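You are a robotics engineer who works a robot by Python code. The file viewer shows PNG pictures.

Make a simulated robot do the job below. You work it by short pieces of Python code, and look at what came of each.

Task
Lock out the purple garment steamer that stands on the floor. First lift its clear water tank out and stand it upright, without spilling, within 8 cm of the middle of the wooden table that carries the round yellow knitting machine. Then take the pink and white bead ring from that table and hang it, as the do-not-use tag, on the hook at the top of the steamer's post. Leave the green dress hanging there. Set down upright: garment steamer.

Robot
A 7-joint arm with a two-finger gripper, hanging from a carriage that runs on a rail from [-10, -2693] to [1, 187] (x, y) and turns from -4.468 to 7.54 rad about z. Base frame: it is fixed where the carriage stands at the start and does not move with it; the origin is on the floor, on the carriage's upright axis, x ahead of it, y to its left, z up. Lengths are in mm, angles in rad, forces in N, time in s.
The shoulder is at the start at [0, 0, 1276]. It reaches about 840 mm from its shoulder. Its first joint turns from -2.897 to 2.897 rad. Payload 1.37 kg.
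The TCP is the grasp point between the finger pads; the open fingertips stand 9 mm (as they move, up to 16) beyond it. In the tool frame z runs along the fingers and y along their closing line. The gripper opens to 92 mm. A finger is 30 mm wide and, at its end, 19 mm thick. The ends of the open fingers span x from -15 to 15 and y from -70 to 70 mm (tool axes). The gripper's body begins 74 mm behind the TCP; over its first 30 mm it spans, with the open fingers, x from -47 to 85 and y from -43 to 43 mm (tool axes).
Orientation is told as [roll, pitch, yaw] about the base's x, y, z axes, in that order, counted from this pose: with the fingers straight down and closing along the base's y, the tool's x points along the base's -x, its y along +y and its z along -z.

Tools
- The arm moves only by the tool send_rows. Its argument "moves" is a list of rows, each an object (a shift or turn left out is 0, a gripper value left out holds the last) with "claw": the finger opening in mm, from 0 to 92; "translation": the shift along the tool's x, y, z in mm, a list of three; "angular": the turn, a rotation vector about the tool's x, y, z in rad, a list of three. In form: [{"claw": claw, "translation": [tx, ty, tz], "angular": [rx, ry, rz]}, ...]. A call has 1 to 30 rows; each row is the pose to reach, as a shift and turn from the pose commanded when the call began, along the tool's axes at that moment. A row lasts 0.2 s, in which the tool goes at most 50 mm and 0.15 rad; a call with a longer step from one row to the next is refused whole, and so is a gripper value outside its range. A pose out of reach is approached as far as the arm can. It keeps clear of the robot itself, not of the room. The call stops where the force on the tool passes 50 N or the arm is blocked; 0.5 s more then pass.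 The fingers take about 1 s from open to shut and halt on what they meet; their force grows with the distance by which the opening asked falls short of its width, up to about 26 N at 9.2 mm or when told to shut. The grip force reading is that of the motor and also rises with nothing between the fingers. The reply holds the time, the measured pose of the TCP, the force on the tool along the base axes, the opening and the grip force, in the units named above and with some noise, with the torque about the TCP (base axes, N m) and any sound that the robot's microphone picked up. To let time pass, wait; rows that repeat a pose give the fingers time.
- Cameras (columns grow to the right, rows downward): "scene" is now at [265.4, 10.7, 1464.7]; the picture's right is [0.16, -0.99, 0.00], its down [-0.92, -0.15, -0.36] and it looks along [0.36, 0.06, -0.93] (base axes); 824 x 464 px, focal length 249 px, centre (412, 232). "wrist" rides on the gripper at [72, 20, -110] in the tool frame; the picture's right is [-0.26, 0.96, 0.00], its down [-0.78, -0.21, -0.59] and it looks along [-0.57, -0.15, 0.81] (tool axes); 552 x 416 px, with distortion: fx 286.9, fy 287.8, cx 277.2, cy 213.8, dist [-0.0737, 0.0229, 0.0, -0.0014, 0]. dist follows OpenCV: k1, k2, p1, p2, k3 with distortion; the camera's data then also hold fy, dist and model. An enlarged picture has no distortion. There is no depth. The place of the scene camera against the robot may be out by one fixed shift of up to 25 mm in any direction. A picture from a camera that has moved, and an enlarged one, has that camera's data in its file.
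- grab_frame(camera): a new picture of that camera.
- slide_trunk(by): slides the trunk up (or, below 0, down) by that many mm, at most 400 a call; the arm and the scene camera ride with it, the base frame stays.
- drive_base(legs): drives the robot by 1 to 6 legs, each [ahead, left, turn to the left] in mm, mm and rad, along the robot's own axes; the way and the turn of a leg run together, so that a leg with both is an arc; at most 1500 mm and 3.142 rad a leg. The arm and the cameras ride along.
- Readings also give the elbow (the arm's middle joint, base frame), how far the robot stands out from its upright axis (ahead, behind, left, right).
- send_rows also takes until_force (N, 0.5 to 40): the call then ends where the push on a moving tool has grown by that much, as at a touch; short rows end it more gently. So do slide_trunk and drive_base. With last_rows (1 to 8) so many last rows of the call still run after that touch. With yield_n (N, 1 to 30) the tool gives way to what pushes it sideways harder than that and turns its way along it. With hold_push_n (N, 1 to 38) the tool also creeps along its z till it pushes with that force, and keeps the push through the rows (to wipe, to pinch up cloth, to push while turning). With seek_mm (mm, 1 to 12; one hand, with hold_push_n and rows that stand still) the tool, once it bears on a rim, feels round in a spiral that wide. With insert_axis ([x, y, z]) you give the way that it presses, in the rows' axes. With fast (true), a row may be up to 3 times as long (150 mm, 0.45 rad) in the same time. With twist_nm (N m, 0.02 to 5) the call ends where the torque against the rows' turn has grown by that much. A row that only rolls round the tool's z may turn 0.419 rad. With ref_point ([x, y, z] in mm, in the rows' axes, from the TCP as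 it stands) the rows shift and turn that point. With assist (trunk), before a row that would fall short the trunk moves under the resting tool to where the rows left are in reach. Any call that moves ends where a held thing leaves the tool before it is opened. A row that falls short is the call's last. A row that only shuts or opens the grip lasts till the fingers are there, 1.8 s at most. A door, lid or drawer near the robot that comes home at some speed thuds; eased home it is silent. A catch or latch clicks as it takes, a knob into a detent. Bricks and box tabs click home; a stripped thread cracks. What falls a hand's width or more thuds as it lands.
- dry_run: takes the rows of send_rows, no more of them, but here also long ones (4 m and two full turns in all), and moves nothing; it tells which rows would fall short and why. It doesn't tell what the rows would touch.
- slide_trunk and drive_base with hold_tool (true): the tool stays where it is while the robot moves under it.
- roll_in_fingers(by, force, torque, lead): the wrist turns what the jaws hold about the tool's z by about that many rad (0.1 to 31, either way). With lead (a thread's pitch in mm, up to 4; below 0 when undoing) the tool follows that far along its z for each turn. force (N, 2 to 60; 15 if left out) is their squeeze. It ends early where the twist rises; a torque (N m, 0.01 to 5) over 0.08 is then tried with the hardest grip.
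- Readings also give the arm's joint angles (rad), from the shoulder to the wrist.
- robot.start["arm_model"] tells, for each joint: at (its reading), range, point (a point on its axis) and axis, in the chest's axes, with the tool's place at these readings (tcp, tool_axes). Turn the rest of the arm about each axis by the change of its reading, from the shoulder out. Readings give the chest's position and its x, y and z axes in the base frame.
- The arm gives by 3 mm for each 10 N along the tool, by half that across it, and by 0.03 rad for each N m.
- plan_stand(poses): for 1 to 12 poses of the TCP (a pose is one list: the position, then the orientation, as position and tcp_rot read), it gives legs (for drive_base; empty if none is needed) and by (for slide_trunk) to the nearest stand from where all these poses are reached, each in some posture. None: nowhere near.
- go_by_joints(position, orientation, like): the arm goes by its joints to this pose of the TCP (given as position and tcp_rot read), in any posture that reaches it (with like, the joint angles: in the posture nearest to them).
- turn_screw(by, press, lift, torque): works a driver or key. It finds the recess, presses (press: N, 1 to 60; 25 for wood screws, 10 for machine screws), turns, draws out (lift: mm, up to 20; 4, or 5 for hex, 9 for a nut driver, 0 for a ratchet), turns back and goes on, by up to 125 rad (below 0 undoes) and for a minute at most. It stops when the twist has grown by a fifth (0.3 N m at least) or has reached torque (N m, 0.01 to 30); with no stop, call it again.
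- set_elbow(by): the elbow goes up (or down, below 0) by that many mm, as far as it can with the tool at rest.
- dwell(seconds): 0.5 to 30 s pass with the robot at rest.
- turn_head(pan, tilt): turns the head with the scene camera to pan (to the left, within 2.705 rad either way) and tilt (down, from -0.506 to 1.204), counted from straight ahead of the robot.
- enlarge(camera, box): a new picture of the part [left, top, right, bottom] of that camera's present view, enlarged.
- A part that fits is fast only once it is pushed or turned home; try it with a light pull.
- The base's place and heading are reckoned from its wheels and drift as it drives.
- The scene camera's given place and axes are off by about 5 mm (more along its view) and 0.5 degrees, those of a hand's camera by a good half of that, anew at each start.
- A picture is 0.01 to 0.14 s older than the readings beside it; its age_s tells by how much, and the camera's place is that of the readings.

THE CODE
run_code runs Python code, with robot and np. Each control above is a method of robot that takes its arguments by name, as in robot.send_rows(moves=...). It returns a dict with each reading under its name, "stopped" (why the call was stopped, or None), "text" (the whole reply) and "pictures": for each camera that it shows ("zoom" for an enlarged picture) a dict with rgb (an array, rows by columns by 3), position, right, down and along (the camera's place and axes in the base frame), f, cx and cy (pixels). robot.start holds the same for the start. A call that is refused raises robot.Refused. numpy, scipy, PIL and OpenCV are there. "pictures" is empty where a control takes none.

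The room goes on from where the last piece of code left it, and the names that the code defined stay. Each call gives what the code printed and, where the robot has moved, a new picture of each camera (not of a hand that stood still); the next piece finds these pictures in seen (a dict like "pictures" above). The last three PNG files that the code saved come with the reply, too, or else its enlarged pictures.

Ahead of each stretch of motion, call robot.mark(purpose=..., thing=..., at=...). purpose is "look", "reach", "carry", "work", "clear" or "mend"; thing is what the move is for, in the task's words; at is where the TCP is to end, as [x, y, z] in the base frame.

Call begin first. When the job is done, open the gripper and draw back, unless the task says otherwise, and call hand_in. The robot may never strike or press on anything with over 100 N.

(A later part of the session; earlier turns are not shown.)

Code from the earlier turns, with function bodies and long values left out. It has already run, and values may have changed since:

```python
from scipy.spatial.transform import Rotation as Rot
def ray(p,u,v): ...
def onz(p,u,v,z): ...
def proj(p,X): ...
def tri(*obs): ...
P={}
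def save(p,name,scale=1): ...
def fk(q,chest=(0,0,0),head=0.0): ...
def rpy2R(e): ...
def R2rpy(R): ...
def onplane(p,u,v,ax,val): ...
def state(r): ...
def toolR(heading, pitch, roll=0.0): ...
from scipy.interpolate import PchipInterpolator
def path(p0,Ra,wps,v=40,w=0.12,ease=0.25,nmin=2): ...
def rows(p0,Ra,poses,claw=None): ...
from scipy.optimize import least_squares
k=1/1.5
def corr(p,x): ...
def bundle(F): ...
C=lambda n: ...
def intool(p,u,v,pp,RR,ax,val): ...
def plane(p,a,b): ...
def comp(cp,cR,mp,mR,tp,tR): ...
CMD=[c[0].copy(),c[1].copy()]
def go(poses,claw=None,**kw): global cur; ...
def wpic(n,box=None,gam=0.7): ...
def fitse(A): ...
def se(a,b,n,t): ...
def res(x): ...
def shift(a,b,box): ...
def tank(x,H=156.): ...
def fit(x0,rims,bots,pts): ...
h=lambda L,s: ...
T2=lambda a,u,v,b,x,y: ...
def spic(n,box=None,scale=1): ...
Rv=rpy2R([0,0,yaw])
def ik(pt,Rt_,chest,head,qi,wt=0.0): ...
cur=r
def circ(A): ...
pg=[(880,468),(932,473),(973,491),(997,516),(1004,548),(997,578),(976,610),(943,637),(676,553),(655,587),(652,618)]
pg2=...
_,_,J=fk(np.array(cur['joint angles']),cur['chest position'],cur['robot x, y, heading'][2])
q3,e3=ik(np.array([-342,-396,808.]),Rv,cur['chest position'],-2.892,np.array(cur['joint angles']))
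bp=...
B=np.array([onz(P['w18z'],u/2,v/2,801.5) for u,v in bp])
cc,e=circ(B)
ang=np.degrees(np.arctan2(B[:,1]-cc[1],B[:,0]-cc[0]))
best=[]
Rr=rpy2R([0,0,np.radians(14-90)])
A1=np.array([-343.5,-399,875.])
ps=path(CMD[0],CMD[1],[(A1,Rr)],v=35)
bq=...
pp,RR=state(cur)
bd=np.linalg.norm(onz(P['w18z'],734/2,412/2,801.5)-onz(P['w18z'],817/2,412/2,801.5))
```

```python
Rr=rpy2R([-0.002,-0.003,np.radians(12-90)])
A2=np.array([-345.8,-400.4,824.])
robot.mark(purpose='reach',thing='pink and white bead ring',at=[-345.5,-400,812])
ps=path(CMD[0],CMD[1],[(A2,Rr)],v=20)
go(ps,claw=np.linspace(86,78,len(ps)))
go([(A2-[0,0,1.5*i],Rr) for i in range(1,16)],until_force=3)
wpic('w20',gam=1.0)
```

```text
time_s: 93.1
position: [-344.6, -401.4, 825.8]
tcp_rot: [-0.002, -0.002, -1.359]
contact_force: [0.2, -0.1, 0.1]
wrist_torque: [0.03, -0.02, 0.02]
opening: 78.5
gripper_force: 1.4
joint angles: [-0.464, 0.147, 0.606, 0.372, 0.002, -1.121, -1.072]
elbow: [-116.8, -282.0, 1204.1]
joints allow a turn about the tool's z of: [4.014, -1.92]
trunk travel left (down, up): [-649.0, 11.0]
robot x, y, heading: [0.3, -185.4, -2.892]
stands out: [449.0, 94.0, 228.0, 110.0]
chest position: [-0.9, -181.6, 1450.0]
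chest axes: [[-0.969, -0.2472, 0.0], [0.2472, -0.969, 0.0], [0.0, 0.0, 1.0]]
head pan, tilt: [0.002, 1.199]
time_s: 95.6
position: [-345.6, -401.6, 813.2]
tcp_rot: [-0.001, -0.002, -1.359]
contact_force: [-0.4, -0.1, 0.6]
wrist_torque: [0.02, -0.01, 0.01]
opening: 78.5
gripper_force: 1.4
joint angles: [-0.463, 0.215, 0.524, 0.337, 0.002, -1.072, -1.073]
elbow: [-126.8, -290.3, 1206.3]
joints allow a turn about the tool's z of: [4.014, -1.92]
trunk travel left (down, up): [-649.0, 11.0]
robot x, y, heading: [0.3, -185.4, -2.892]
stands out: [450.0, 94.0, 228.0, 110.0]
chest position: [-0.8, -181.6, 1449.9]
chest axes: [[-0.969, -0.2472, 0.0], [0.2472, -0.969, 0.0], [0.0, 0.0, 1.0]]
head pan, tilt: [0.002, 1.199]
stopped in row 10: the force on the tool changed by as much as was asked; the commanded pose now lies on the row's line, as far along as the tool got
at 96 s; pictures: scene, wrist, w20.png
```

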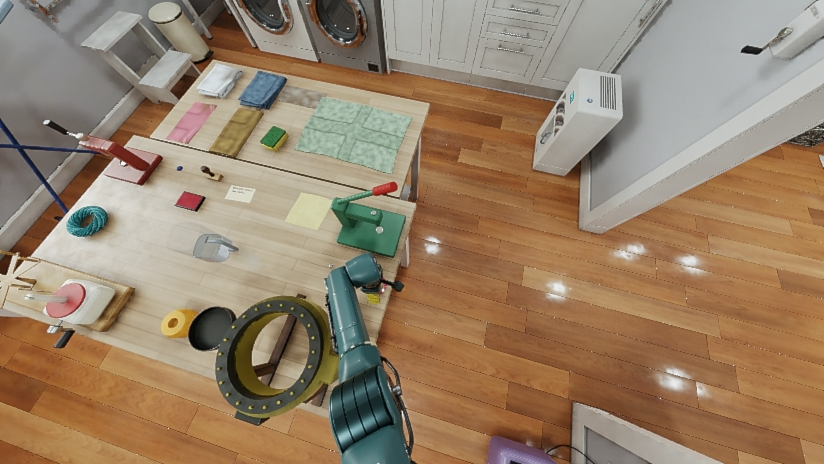

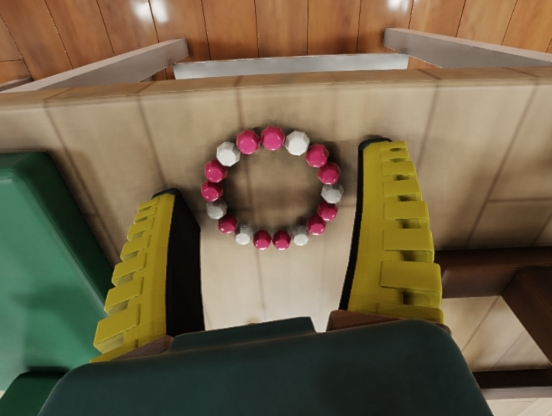

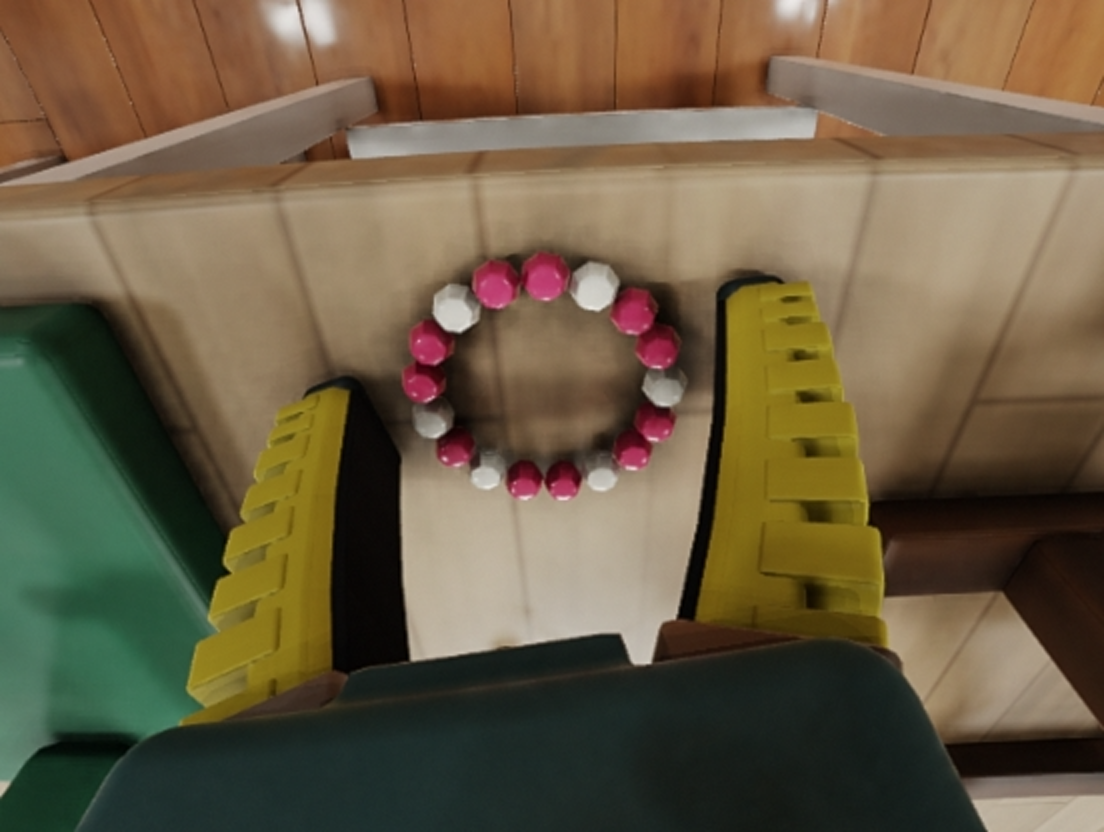

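```python
pp,RR=state(cur)
b20=[(546,276),(595,286),(634,311),(658,346),(664,386),(655,423),(633,451),(601,472),(563,482),(524,481),(487,470),(455,448),(433,419),(423,382),(431,341),(456,307),(496,283)]
def ringtool(p,pts,pp,RR,s=0.5):
    def f(x):
        R=Rot.from_rotvec([x[3],x[4],0]).as_matrix();n=R[:,2];o_=[]
        for u,v in pts:
            o,d=ray(p,u*s,v*s);o=RR.T@(o-pp);d=RR.T@d;X=o+d*((x[:3]-o)@n)/(d@n);o_.append(np.linalg.norm(X-x[:3])-29.1)
        return o_
    r_=least_squares(f,[0,0,8,0,0]);return r_.x[:3],np.degrees(r_.x[3:]),np.abs(r_.fun).max()
print(ringtool(P['w20'],b20,pp,RR))
for uv in [(366,398),(717,300)]: print(intool(P['w20'],uv[0]/2,uv[1]/2,pp,RR,0,14))
print(intool(P['w20'],401/2,457/2,pp,RR,0,-14))
p0=CMD[0].copy();Rr=CMD[1].copy()
go([(p0+[0,0,0.8],Rr),(p0+[0,0,1.2],Rr),(p0+[0,0,1.2],Rr),(p0+[0,0,1.2],Rr),(p0+[0,0,1.2],Rr)],claw=[73,68,63,58,58])
wpic('w21',gam=1.0)
```

```text
(array([ 0.403, -1.449,  8.249]), array([-0.547, -0.751]), np.float64(0.19860786771200267))
[ 14.    -39.9     0.798]
[14.    41.449  7.264]
[-14.    -46.979  14.893]
time_s: 97.5
position: [-346.3, -400.7, 815.9]
tcp_rot: [0.001, -0.003, -1.359]
contact_force: [1.0, -0.5, 4.1]
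mean force: [0.9, 0.7, 3.42]
wrist_torque: [0.02, -0.04, -0.03]
opening: 61.2
gripper_force: 7.8
joint angles: [-0.461, 0.211, 0.532, 0.339, 0.002, -1.08, -1.073]
elbow: [-123.1, -290.1, 1206.7]
joints allow a turn about the tool's z of: [4.014, -1.92]
trunk travel left (down, up): [-649.0, 11.0]
robot x, y, heading: [0.3, -185.4, -2.892]
stands out: [440.0, 94.0, 229.0, 110.0]
chest position: [-0.8, -181.6, 1450.0]
chest axes: [[-0.969, -0.2472, 0.0], [0.2472, -0.969, 0.0], [0.0, 0.0, 1.0]]
head pan, tilt: [0.002, 1.199]
at 98 s; pictures: scene, wrist, w21.png
```

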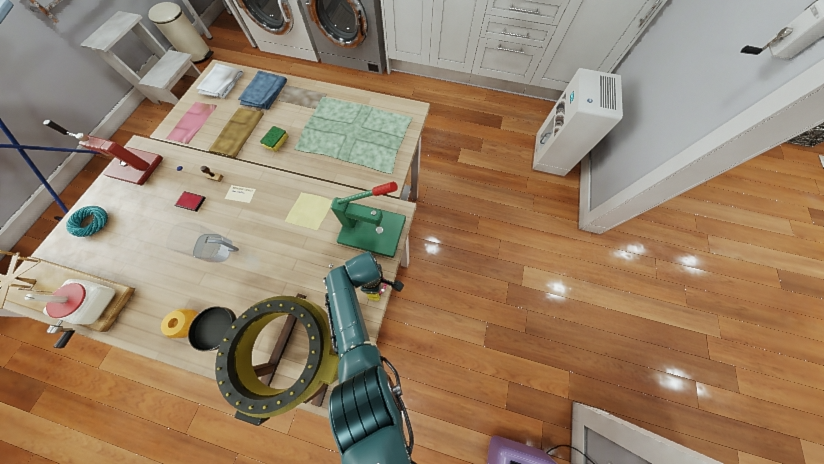

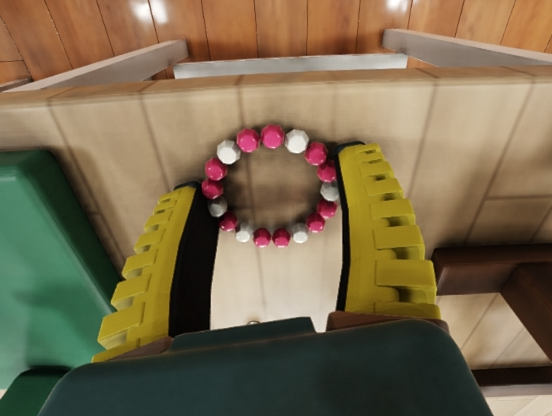

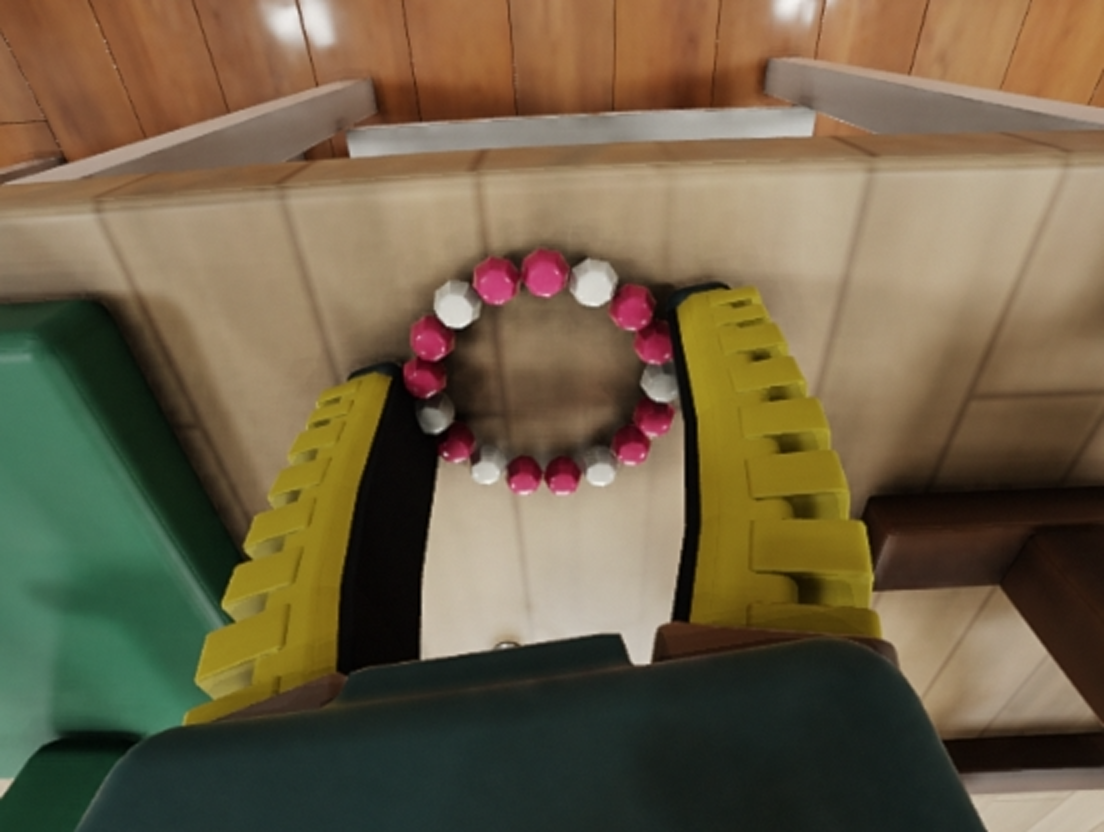

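```python
p0=CMD[0].copy()
T=p0+[0,0,45]
robot.mark(purpose='carry',thing='pink and white bead ring',at=T.tolist())
ps=[(p0+[0,0,0.5],Rr),(p0+[0,0,1.0],Rr)]+path(p0+[0,0,1],Rr,[(T,Rr)],v=14,ease=0.35)
go(ps,claw=54.5)
wpic('w22',gam=1.0)
```

```text
time_s: 99.6
position: [-345.4, -399.9, 859.4]
tcp_rot: [0.001, -0.003, -1.359]
contact_force: [0.7, -0.5, -0.5]
wrist_torque: [0.0, -0.02, 0.02]
opening: 58.0
gripper_force: 12.6
joint angles: [-0.463, 0.023, 0.764, 0.457, 0.002, -1.246, -1.072]
elbow: [-104.2, -271.4, 1208.9]
joints allow a turn about the tool's z of: [4.014, -1.92]
trunk travel left (down, up): [-649.0, 11.0]
robot x, y, heading: [0.3, -185.4, -2.892]
stands out: [439.0, 94.0, 227.0, 110.0]
chest position: [-0.8, -181.6, 1450.0]
chest axes: [[-0.969, -0.2472, 0.0], [0.2472, -0.969, 0.0], [0.0, 0.0, 1.0]]
head pan, tilt: [0.002, 1.199]
at 100 s; pictures: scene, wrist, w22.png
```

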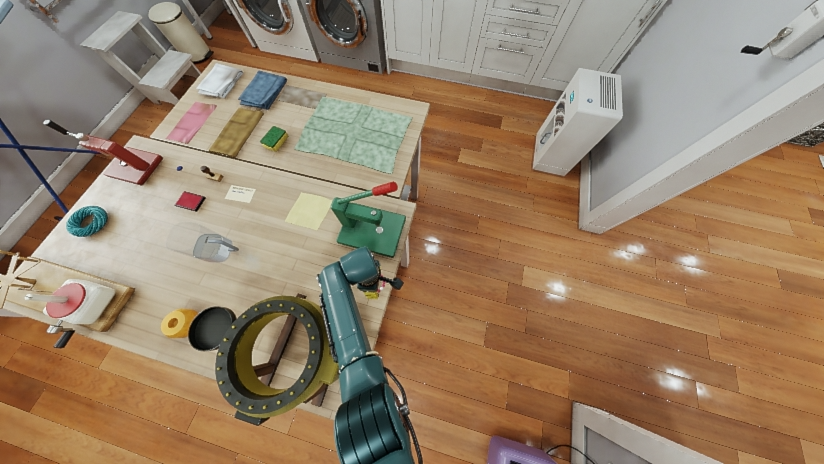

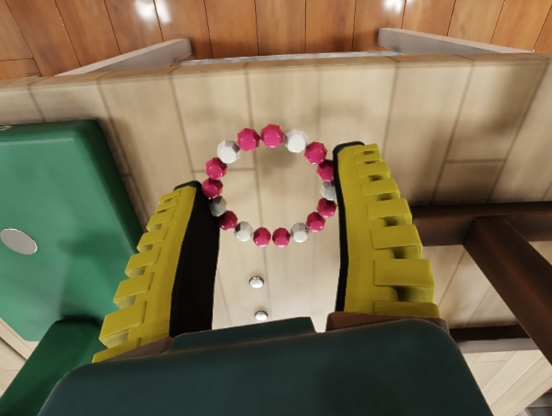

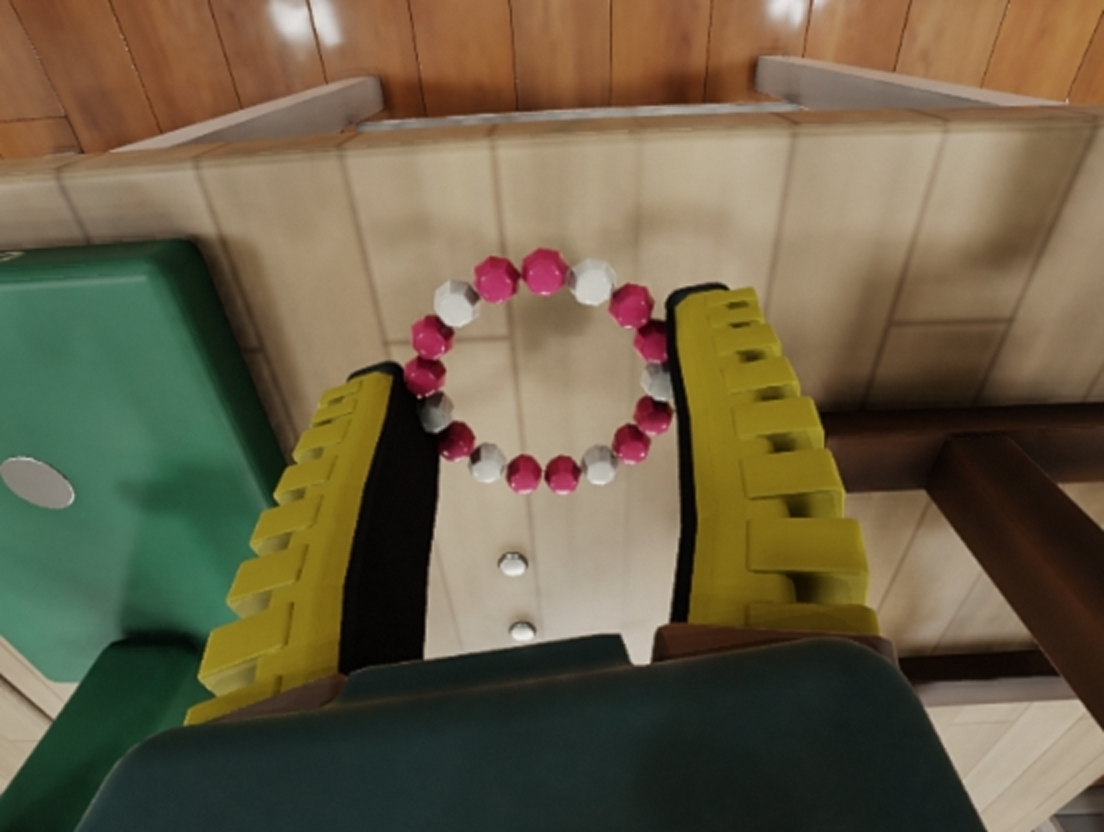

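```python
b22=[(544,271),(593,282),(631,305),(655,341),(660,380),(652,416),(631,443),(599,465),(562,475),(524,474),(487,463),(456,441),(435,413),(425,376),(432,336),(457,303),(496,279)]
pp,RR=state(cur);print(ringtool(P['w22'],b22,pp,RR),RR.T@(P['w22']['position']-pp))
qn=np.array(cur['joint angles']);ch=np.array(cur['chest position'])
H1=-4.39
Rh=toolR(np.pi/2,0.0)
qf,e=ik(np.array([302,255,1640.]),Rh,ch,H1,np.array([1.1,0.65,1.1,1.2,0.85,-1.5,-0.15]));print(qf,e)
qA=np.array([-0.05,-0.45,1.45,1.15,0.1,-1.6,-0.8])
def jpath(qs,head,n):
    qs=np.array(qs);s=np.r_[0,np.cumsum(np.abs(np.diff(qs,axis=0)).max(1))];f=PchipInterpolator(s,qs)
    return [fk(f(u),ch,head) for u in np.linspace(0,s[-1],n)]
for p_,R_,J in jpath([qn,qA],-2.892,8): print(p_.round(),R_[:,2].round(2),J[5].round())
print()
qB=np.array([0.85,0.0,1.35,1.3,0.55,-1.7,-0.45])
for p_,R_,J in jpath([qA,qB,qf],H1,12): print(p_.round(),R_[:,2].round(2),J[5].round())
```

```text
(array([ 0.374, -0.893,  9.694]), array([-0.226, -0.77 ]), np.float64(0.29522570372182244)) [  71.89    21.471 -111.195]
[ 1.172  0.561  1.115  1.277  0.859 -1.446 -0.143] 1.2998054608063937e-05
[-345. -400.  859.] [ 0. -0. -1.] [-345. -400. 1082.]
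[-374. -396.  899.] [-0.05 -0.06 -1.  ] [-362. -383. 1121.]
[-400. -386.  942.] [-0.11 -0.11 -0.99] [-375. -362. 1162.]
[-422. -372.  988.] [-0.18 -0.16 -0.97] [-382. -338. 1204.]
[-439. -354. 1036.] [-0.25 -0.19 -0.95] [-384. -311. 1248.]
[-450. -333. 1087.] [-0.32 -0.22 -0.92] [-379. -284. 1292.]
[-456. -308. 1139.] [-0.39 -0.24 -0.89] [-368. -255. 1337.]
[-456. -283. 1191.] [-0.47 -0.25 -0.85] [-352. -227. 1380.]

[-135.  265. 1191.] [-0.28  0.45 -0.85] [ -72.  165. 1380.]
[ -75.  282. 1213.] [-0.27  0.49 -0.83] [ -15.  171. 1397.]
[ -19.  294. 1240.] [-0.26  0.56 -0.79] [  38.  170. 1416.]
[  35.  301. 1271.] [-0.23  0.63 -0.74] [  87.  162. 1437.]
[  85.  304. 1305.] [-0.2   0.7  -0.69] [ 131.  149. 1458.]
[ 131.  302. 1340.] [-0.17  0.76 -0.63] [ 169.  132. 1480.]
[ 172.  296. 1377.] [-0.13  0.82 -0.56] [ 201.  114. 1502.]
[ 207.  288. 1414.] [-0.1   0.86 -0.5 ] [ 229.   96. 1525.]
[ 239.  282. 1457.] [-0.06  0.91 -0.41] [ 252.   79. 1549.]
[ 267.  276. 1511.] [-0.03  0.96 -0.29] [ 273.   62. 1576.]
[ 289.  267. 1573.] [-0.    0.99 -0.15] [ 290.   46. 1606.]
[ 302.  255. 1640.] [-0.  1. -0.] [ 302.   32. 1640.]
at 100 s; pictures: none, as the robot has not moved
```

```python
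qA=np.array([-0.05,-0.70,1.52,1.25,0.08,-1.75,-0.8])
JP=jpath([qn,qA],-2.892,6)
for p_,R_,J in JP: print(p_.round(),R_[:,2].round(2),J[5].round())
wps=[(p_,R_) for p_,R_,J in JP[1:]]
ps=path(CMD[0],CMD[1],wps,v=38,w=0.11)
lev=np.array([-528,-363,1147.])
dmin=min(np.linalg.norm(p_+R_@np.array([x_,y_,z_])-lev) for p_,R_ in ps for x_,y_,z_ in [(0,55,0),(0,-55,0),(0,45,-90),(0,-45,-90),(85,20,-110)])
dr=robot.dry_run(moves=rows(CMD[0],CMD[1],ps))['text'];print(len(ps),dmin,dr)
if dmin>90 and dr.startswith('every'):
    robot.mark(purpose='carry',thing='pink and white bead ring',at=[302,352,1630])
    go(ps)
```

```text
[-345. -400.  859.] [ 0. -0. -1.] [-345. -400. 1082.]
[-367. -379.  906.] [-0.04 -0.05 -1.  ] [-358. -368. 1128.]
[-383. -352.  959.] [-0.09 -0.09 -0.99] [-362. -331. 1180.]
[-390. -321. 1017.] [-0.15 -0.13 -0.98] [-357. -293. 1236.]
[-388. -288. 1079.] [-0.21 -0.15 -0.97] [-342. -254. 1295.]
[-379. -254. 1144.] [-0.28 -0.17 -0.95] [-317. -216. 1355.]
12 129.43789164274716 every row is in reach
time_s: 102.3
position: [-378.4, -252.8, 1143.5]
tcp_rot: [-0.183, -0.273, -1.993]
contact_force: [0.2, 0.6, -1.1]
wrist_torque: [-0.01, 0.0, 0.0]
opening: 58.0
gripper_force: 12.2
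joint angles: [-0.045, -0.7, 1.517, 1.258, 0.08, -1.756, -0.803]
elbow: [-34.6, -194.0, 1248.1]
joints allow a turn about the tool's z of: [3.665, -2.094]
trunk travel left (down, up): [-649.0, 11.0]
robot x, y, heading: [0.3, -185.4, -2.892]
stands out: [431.0, 171.0, 110.0, 110.0]
chest position: [-0.8, -181.6, 1450.0]
chest axes: [[-0.969, -0.2472, 0.0], [0.2472, -0.969, 0.0], [0.0, -0.0001, 1.0]]
head pan, tilt: [0.002, 1.199]
at 102 s; pictures: scene, wrist
```

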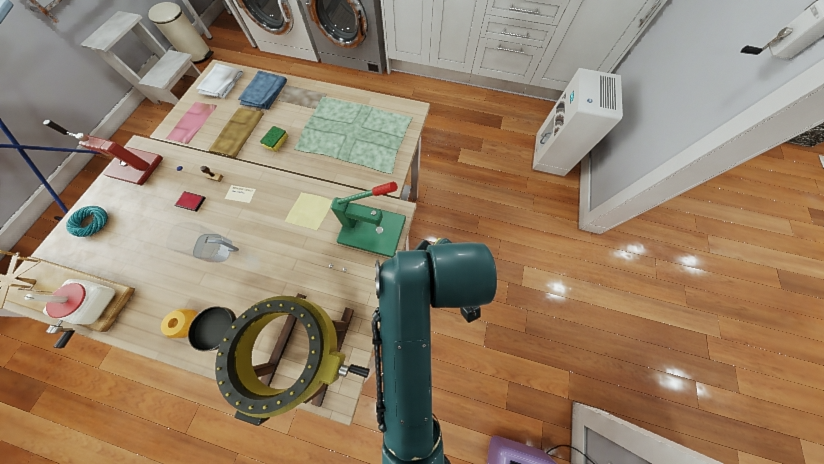

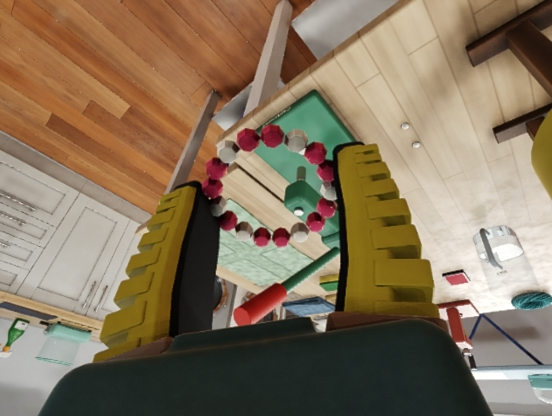

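```python
spic('z23',[150,205,270,285],1.3)
r=robot.drive_base(legs=[[0,0,-1.5]]);cur=r;print(r['text'])
r=robot.turn_head(pan=-1.1,tilt=0.3);cur=r
spic('s24')
uv=proj(C('s24'),[302,420,1620]);print(uv)
spic('z24',[int(uv[0]-80),int(uv[1]-55),int(uv[0]+80),int(uv[1]+65)],1.5)
```

```text
time_s: 106.3
position: [-88.2, 191.0, 1143.8]
tcp_rot: [-0.183, -0.273, 2.765]
contact_force: [-0.7, -0.3, 0.8]
wrist_torque: [-0.02, 0.03, -0.01]
opening: 58.0
gripper_force: 13.3
joint angles: [-0.045, -0.698, 1.517, 1.257, 0.08, -1.756, -0.803]
elbow: [-13.6, -144.7, 1250.5]
trunk travel left (down, up): [-649.0, 11.0]
robot x, y, heading: [2.8, -181.0, 1.857]
stands out: [431.0, 171.0, 110.0, 110.0]
chest position: [-0.8, -181.6, 1450.0]
chest axes: [[-0.2884, 0.9575, 0.0], [-0.9575, -0.2884, 0.0], [0.0, 0.0, 1.0]]
head pan, tilt: [0.0, 1.199]
[376.254 220.537]
at 108 s; pictures: scene, wrist, z23.png, s24.png, z24.png
```

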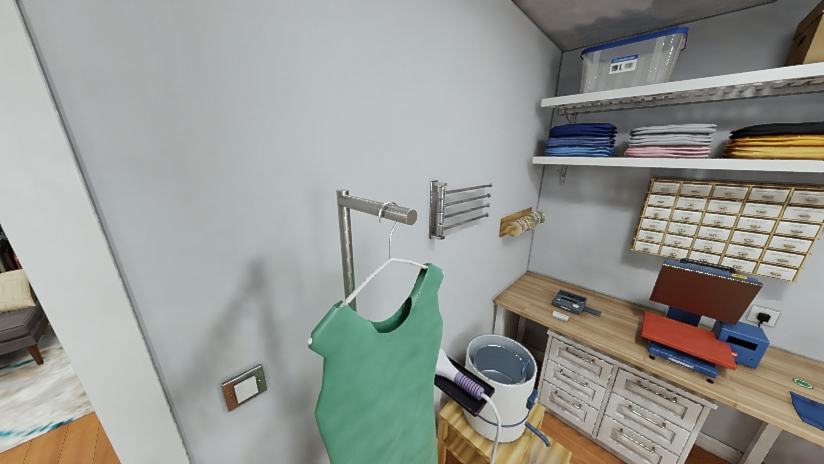

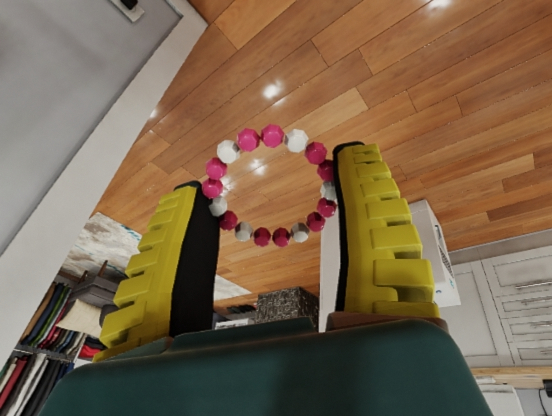

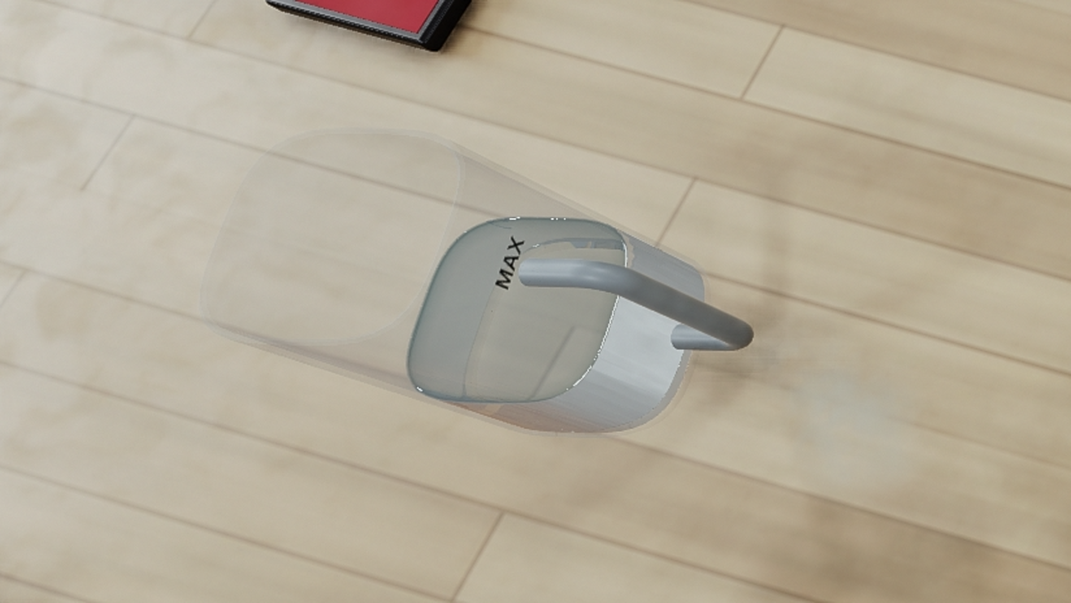

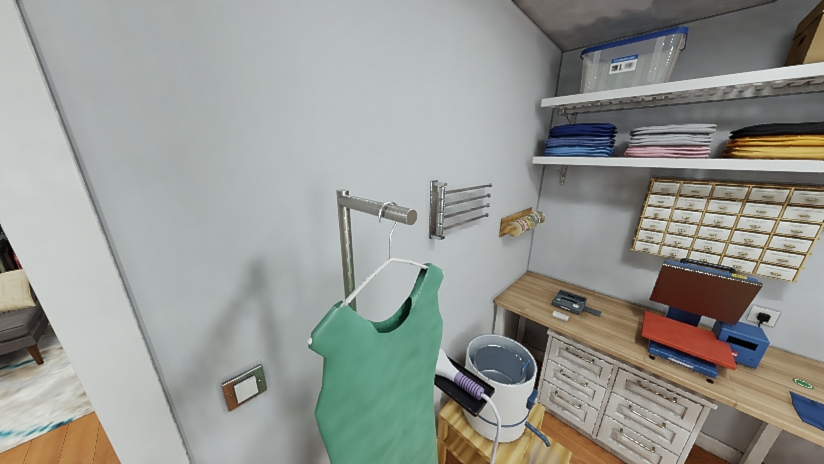

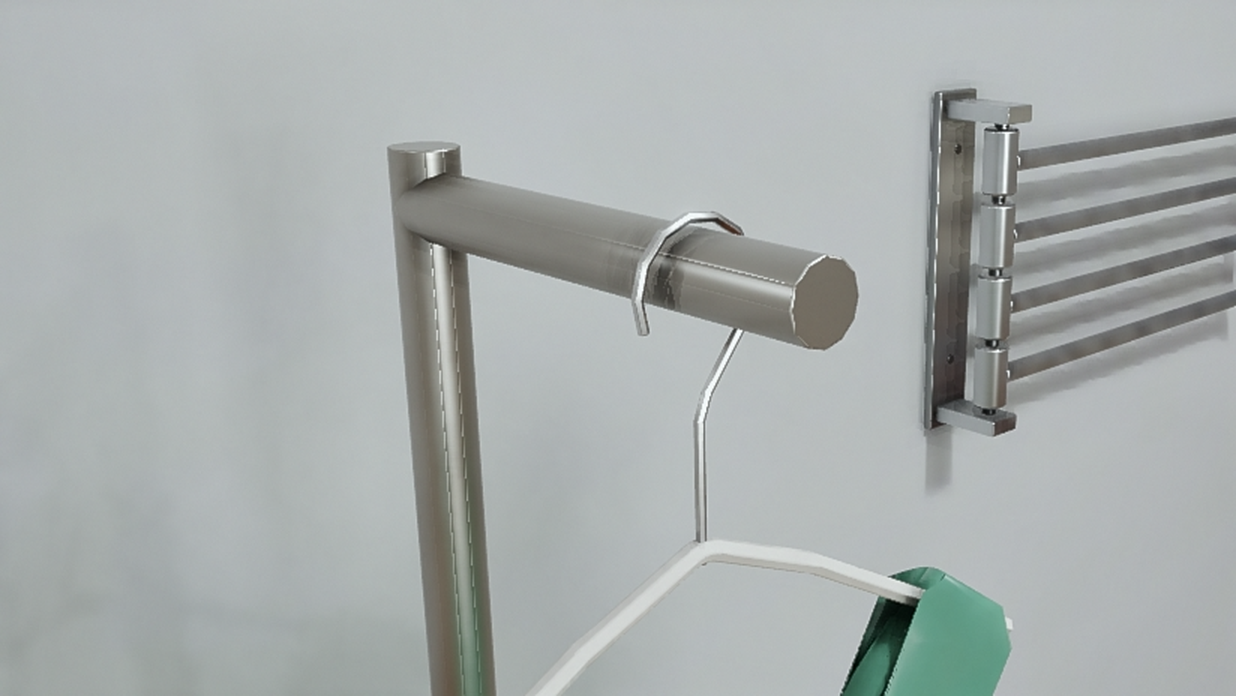

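```python
print('patch now',onz(C('z23'),855/1.3,420/1.3,801),'before',onz(C('z14a'),480,392,801))
print('tip',tri((C('z24'),825*k,302*k),(C('z2'),454.5,106)),'hanger',tri((C('z24'),701*k,541*k),(C('z2'),408,390)),'post top',tri((C('z24'),424*k,147*k),(C('z2'),340,131)))
print('hook end',tri((C('z24'),643*k,334*k),(C('z2'),350,175)))
CMD[0],CMD[1]=state(cur)
qn=np.array(cur['joint angles']);ch=np.array(cur['chest position']);ca=cur['chest axes'][0];H1=np.arctan2(ca[1],ca[0])
PH=np.array([302,250,1638.])
qf,e=ik(PH,Rh,ch,H1,qf);print(qf,e)
qB=np.array([0.75,-0.2,1.42,1.33,0.5,-1.75,-0.5])
JP=jpath([qn,qB,qf],H1,10)
for p_,R_,J in JP: print(p_.round(),R_[:,2].round(2),J[5].round())
wps=[(p_,R_) for p_,R_,J in JP[1:-1]]+[(PH,Rh)]
ps=path(CMD[0],CMD[1],wps,v=40,w=0.11,ease=0.2)
print(len(ps),robot.dry_run(moves=rows(CMD[0],CMD[1],ps+[(PH+[0,110,0],Rh)]))['text'])
```

```text
patch now [-315.396 -838.287  801.   ] before [-321.567 -850.316  801.   ]
tip (array([ 302.639,  336.365, 1640.672]), [0.2, 0.2]) hanger (array([ 302.384,  386.089, 1559.714]), [0.2, 0.2]) post top (array([ 302.391,  522.637, 1661.22 ]), [0.0, 0.0])
hook end (array([ 283.335,  385.766, 1626.645]), [0.1, 0.1])
[ 1.155  0.545  1.122  1.291  0.87  -1.452 -0.14 ] 2.1018154432698348e-06
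[ -88.  192. 1144.] [-0.18  0.27 -0.95] [ -48.  132. 1355.]
[ -34.  226. 1180.] [-0.22  0.37 -0.9 ] [  15.  142. 1381.]
[  23.  250. 1220.] [-0.23  0.49 -0.84] [  75.  141. 1407.]
[  81.  265. 1263.] [-0.21  0.61 -0.77] [ 128.  130. 1434.]
[ 134.  272. 1310.] [-0.18  0.71 -0.69] [ 173.  115. 1463.]
[ 179.  273. 1360.] [-0.14  0.79 -0.6 ] [ 210.   97. 1493.]
[ 221.  272. 1417.] [-0.09  0.87 -0.48] [ 241.   78. 1525.]
[ 258.  269. 1483.] [-0.04  0.94 -0.34] [ 267.   59. 1559.]
[ 287.  262. 1558.] [-0.01  0.99 -0.17] [ 288.   42. 1596.]
[ 302.  250. 1638.] [-0.  1. -0.] [ 302.   27. 1638.]
22 every row is in reach
at 108 s; pictures: scene, wrist
```

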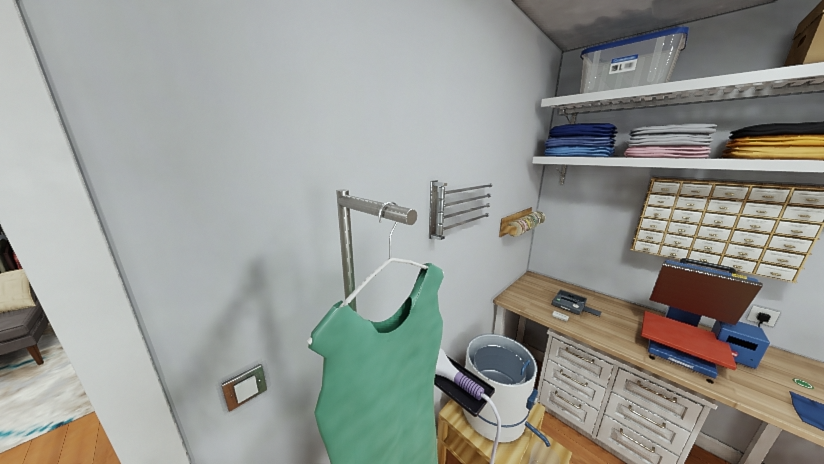

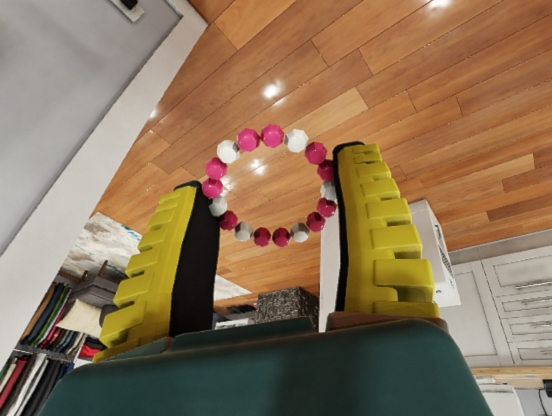

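```python
robot.mark(purpose='carry',thing='pink and white bead ring',at=[302,355,1630])
go(ps)
wpic('w25',gam=1.0)
spic('z25',[330,150,530,300],1.5)
```

```text
time_s: 112.7
position: [303.3, 250.0, 1638.2]
tcp_rot: [2.935, -1.568, -1.366]
contact_force: [1.0, 0.6, 0.4]
wrist_torque: [-0.02, 0.02, 0.0]
opening: 58.0
gripper_force: 12.9
joint angles: [1.157, 0.379, 1.531, 0.894, 0.892, -1.351, -0.262]
elbow: [148.6, -57.5, 1389.3]
joints allow a turn about the tool's z of: [3.316, -2.793]
trunk travel left (down, up): [-649.0, 11.0]
robot x, y, heading: [2.8, -181.0, 1.857]
stands out: [354.0, 94.0, 94.0, 467.0]
chest position: [-0.8, -181.6, 1450.0]
chest axes: [[-0.2893, 0.9572, 0.0], [-0.9572, -0.2893, 0.0], [0.0, 0.0, 1.0]]
head pan, tilt: [-1.1, 0.3]
at 113 s; pictures: scene, wrist, w25.png, z25.png
```

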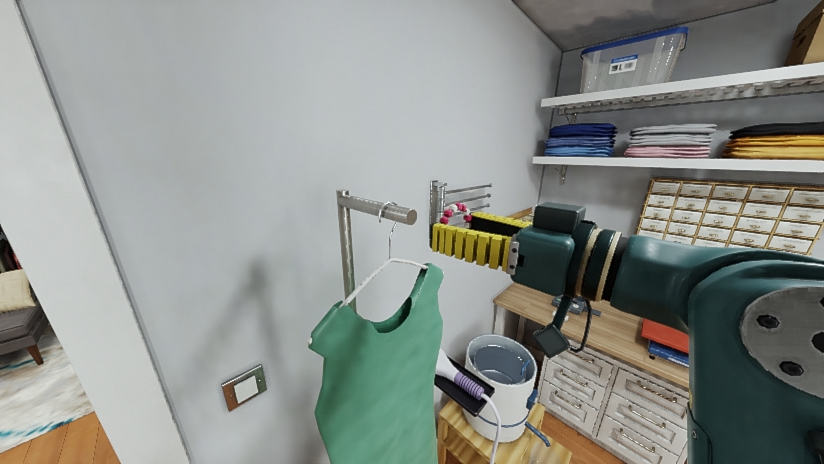

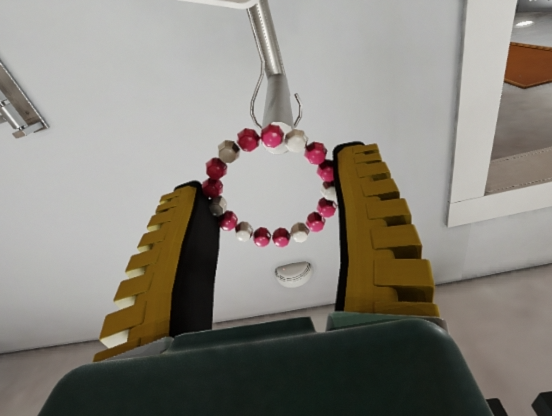

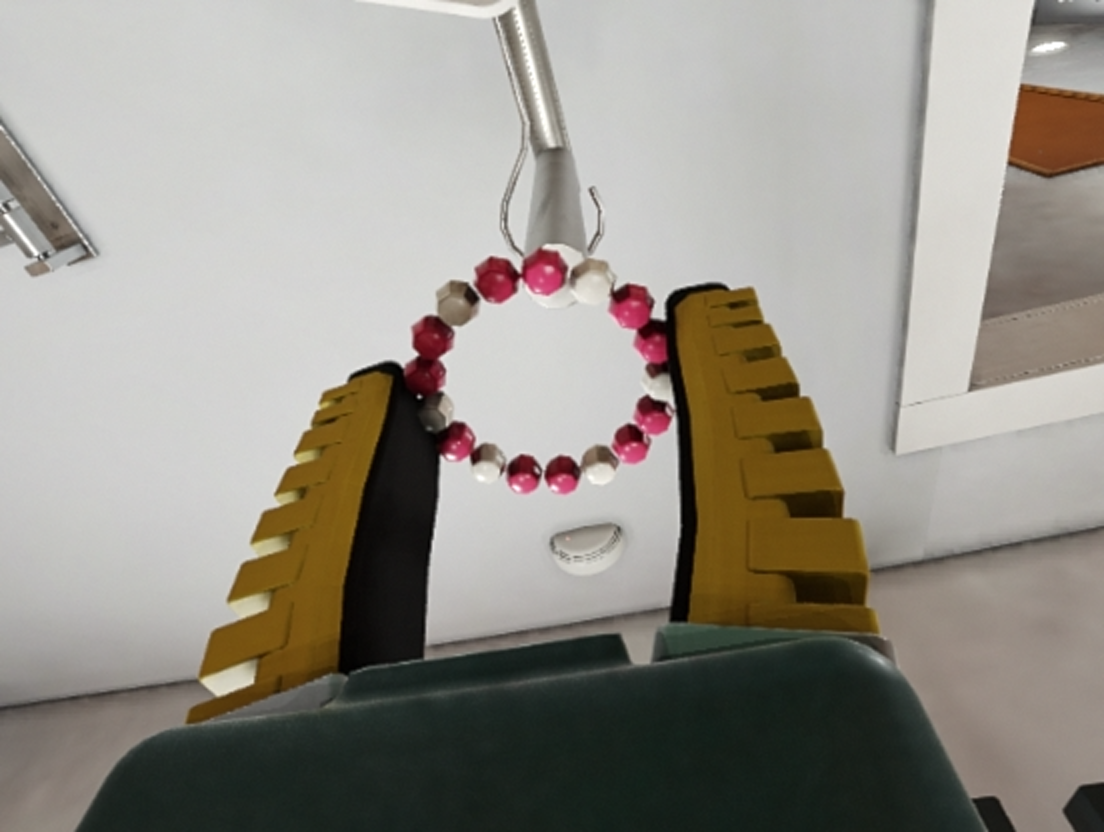

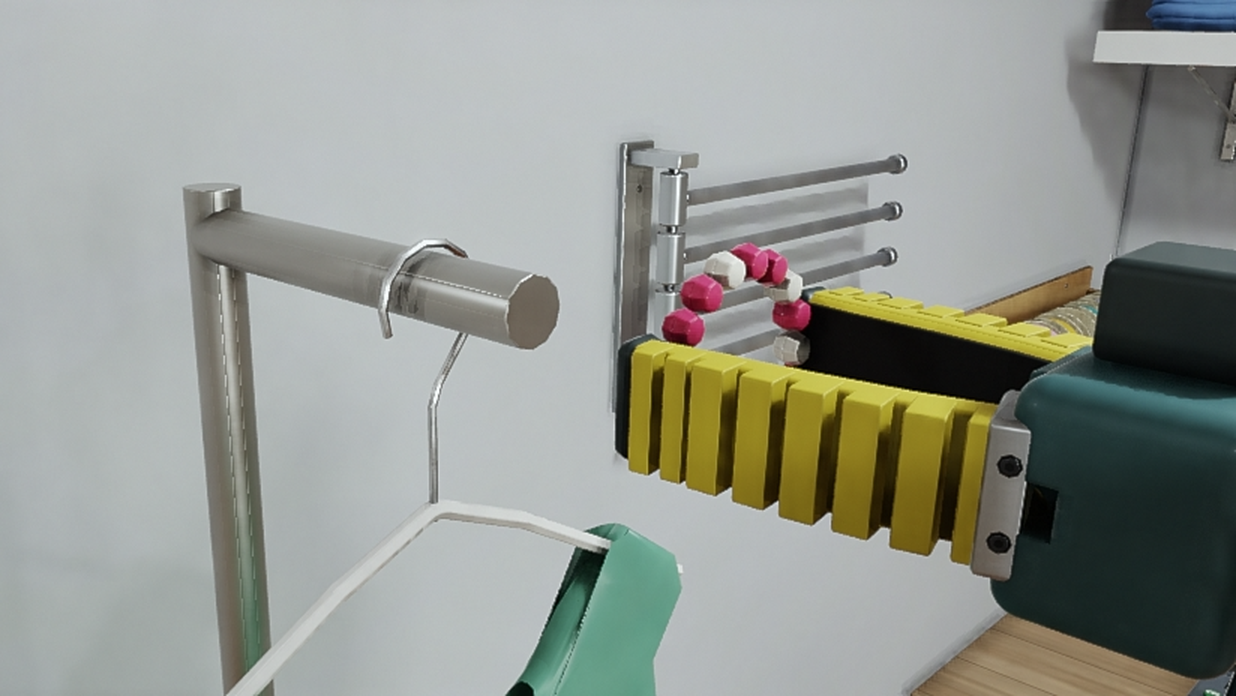

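```python
pp,RR=state(cur)
wpic('w25z',[235,75,325,165],1.3)
zs=[(683,327),(702,293),(725,270),(748,259),(769,266),(787,286),(791,314),(792,348)]
ws=[(652,416),(631,443),(599,465),(562,475),(524,474),(487,463),(456,441),(435,413)]
BB=[tri((C('z25'),a[0]*k,a[1]*k),(P['w25'],b[0]/2,b[1]/2)) for a,b in zip(zs,ws)]
X=np.array([b[0] for b in BB]);print(X,[b[1][0] for b in BB])
s=least_squares(lambda c:np.linalg.norm(X[:,[0,2]]-c,axis=1)-29.1,[302,1638]);print('ring centre',s.x,X[:,1].mean())
rc=ringtool(P['w25'],b22,pp,RR);print(rc,pp+RR@rc[0])
print('tip',tri((C('z25'),533*k,312*k),(P['w25'],555/2,276/2)))
print('hook end',tri((C('z25'),387*k,337*k),(P['w25'],592/2,188/2)))
print('hanger',tri((C('z25'),434*k,501*k),(P['w25'],497/2,18/2)))
```

```text
[[ 282.678  262.436 1653.536]
 [ 289.781  262.39  1661.14 ]
 [ 299.557  262.123 1665.943]
 [ 310.425  262.422 1667.217]
 [ 320.442  262.004 1663.834]
 [ 328.81   261.025 1656.856]
 [ 334.241  261.877 1647.759]
 [ 335.814  261.406 1637.386]] [0.4, 0.0, 0.2, 0.0, 0.1, 0.2, 0.2, 0.5]
ring centre [ 306.954 1637.905] 261.96040516961307
(array([ 0.749, -4.115, 12.035]), array([-0.406, -0.769]), np.float64(0.29524022498444324)) [ 307.436  262.029 1637.482]
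tip (array([ 304.972,  338.435, 1639.819]), [0.0, 0.0])
hook end (array([ 285.251,  388.343, 1625.753]), [0.1, 0.1])
hanger (array([ 304.57 ,  388.291, 1559.218]), [0.0, 0.0])
at 113 s; pictures: w25z.png
```

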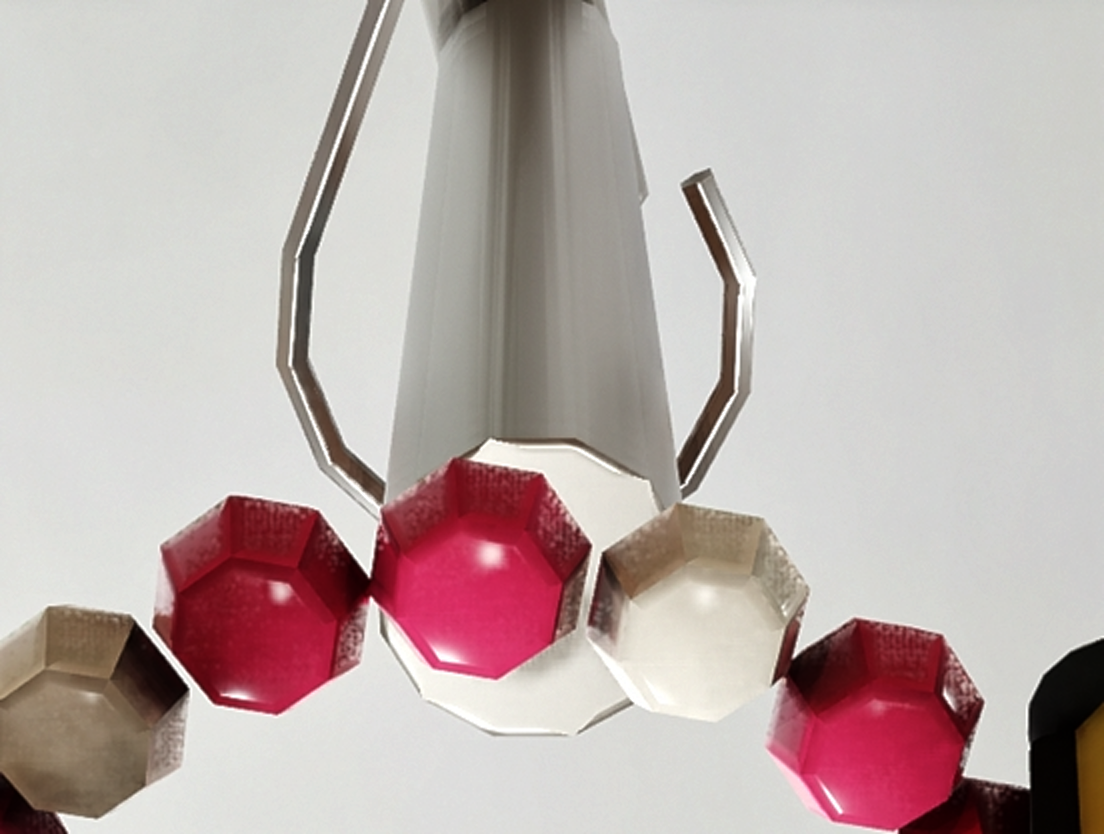

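```python
p0=CMD[0].copy()
T=p0+[-2.1,109.5,2.1-11.0]
robot.mark(purpose='carry',thing='pink and white bead ring',at=T.tolist())
ps=path(p0,Rh,[(p0+[-2.1,50,2.1],Rh),(p0+[-2.1,92,1.5],Rh),(p0+[-2.1,108,-3],Rh),(T,Rh)],v=12,ease=0.25)
go(ps,until_force=5)
wpic('w26',gam=1.0)
spic('z26',[350,175,470,265],1.5)
```

```text
time_s: 118.0
position: [300.4, 359.2, 1630.2]
tcp_rot: [-3.056, -1.566, -1.658]
contact_force: [0.1, 0.3, 2.4]
wrist_torque: [0.02, 0.03, -0.02]
opening: 58.5
gripper_force: 12.1
joint angles: [0.946, 0.641, 1.286, 0.7, 0.719, -1.162, -0.332]
elbow: [135.4, -1.4, 1414.3]
joints allow a turn about the tool's z of: [3.491, -2.793]
trunk travel left (down, up): [-649.0, 11.0]
robot x, y, heading: [2.8, -181.0, 1.857]
stands out: [459.0, 94.0, 94.0, 496.0]
chest position: [-0.8, -181.5, 1450.0]
chest axes: [[-0.2893, 0.9573, 0.0002], [-0.9573, -0.2893, -0.0002], [-0.0001, -0.0002, 1.0]]
head pan, tilt: [-1.1, 0.3]
at 118 s; pictures: scene, wrist, w26.png, z26.png
```

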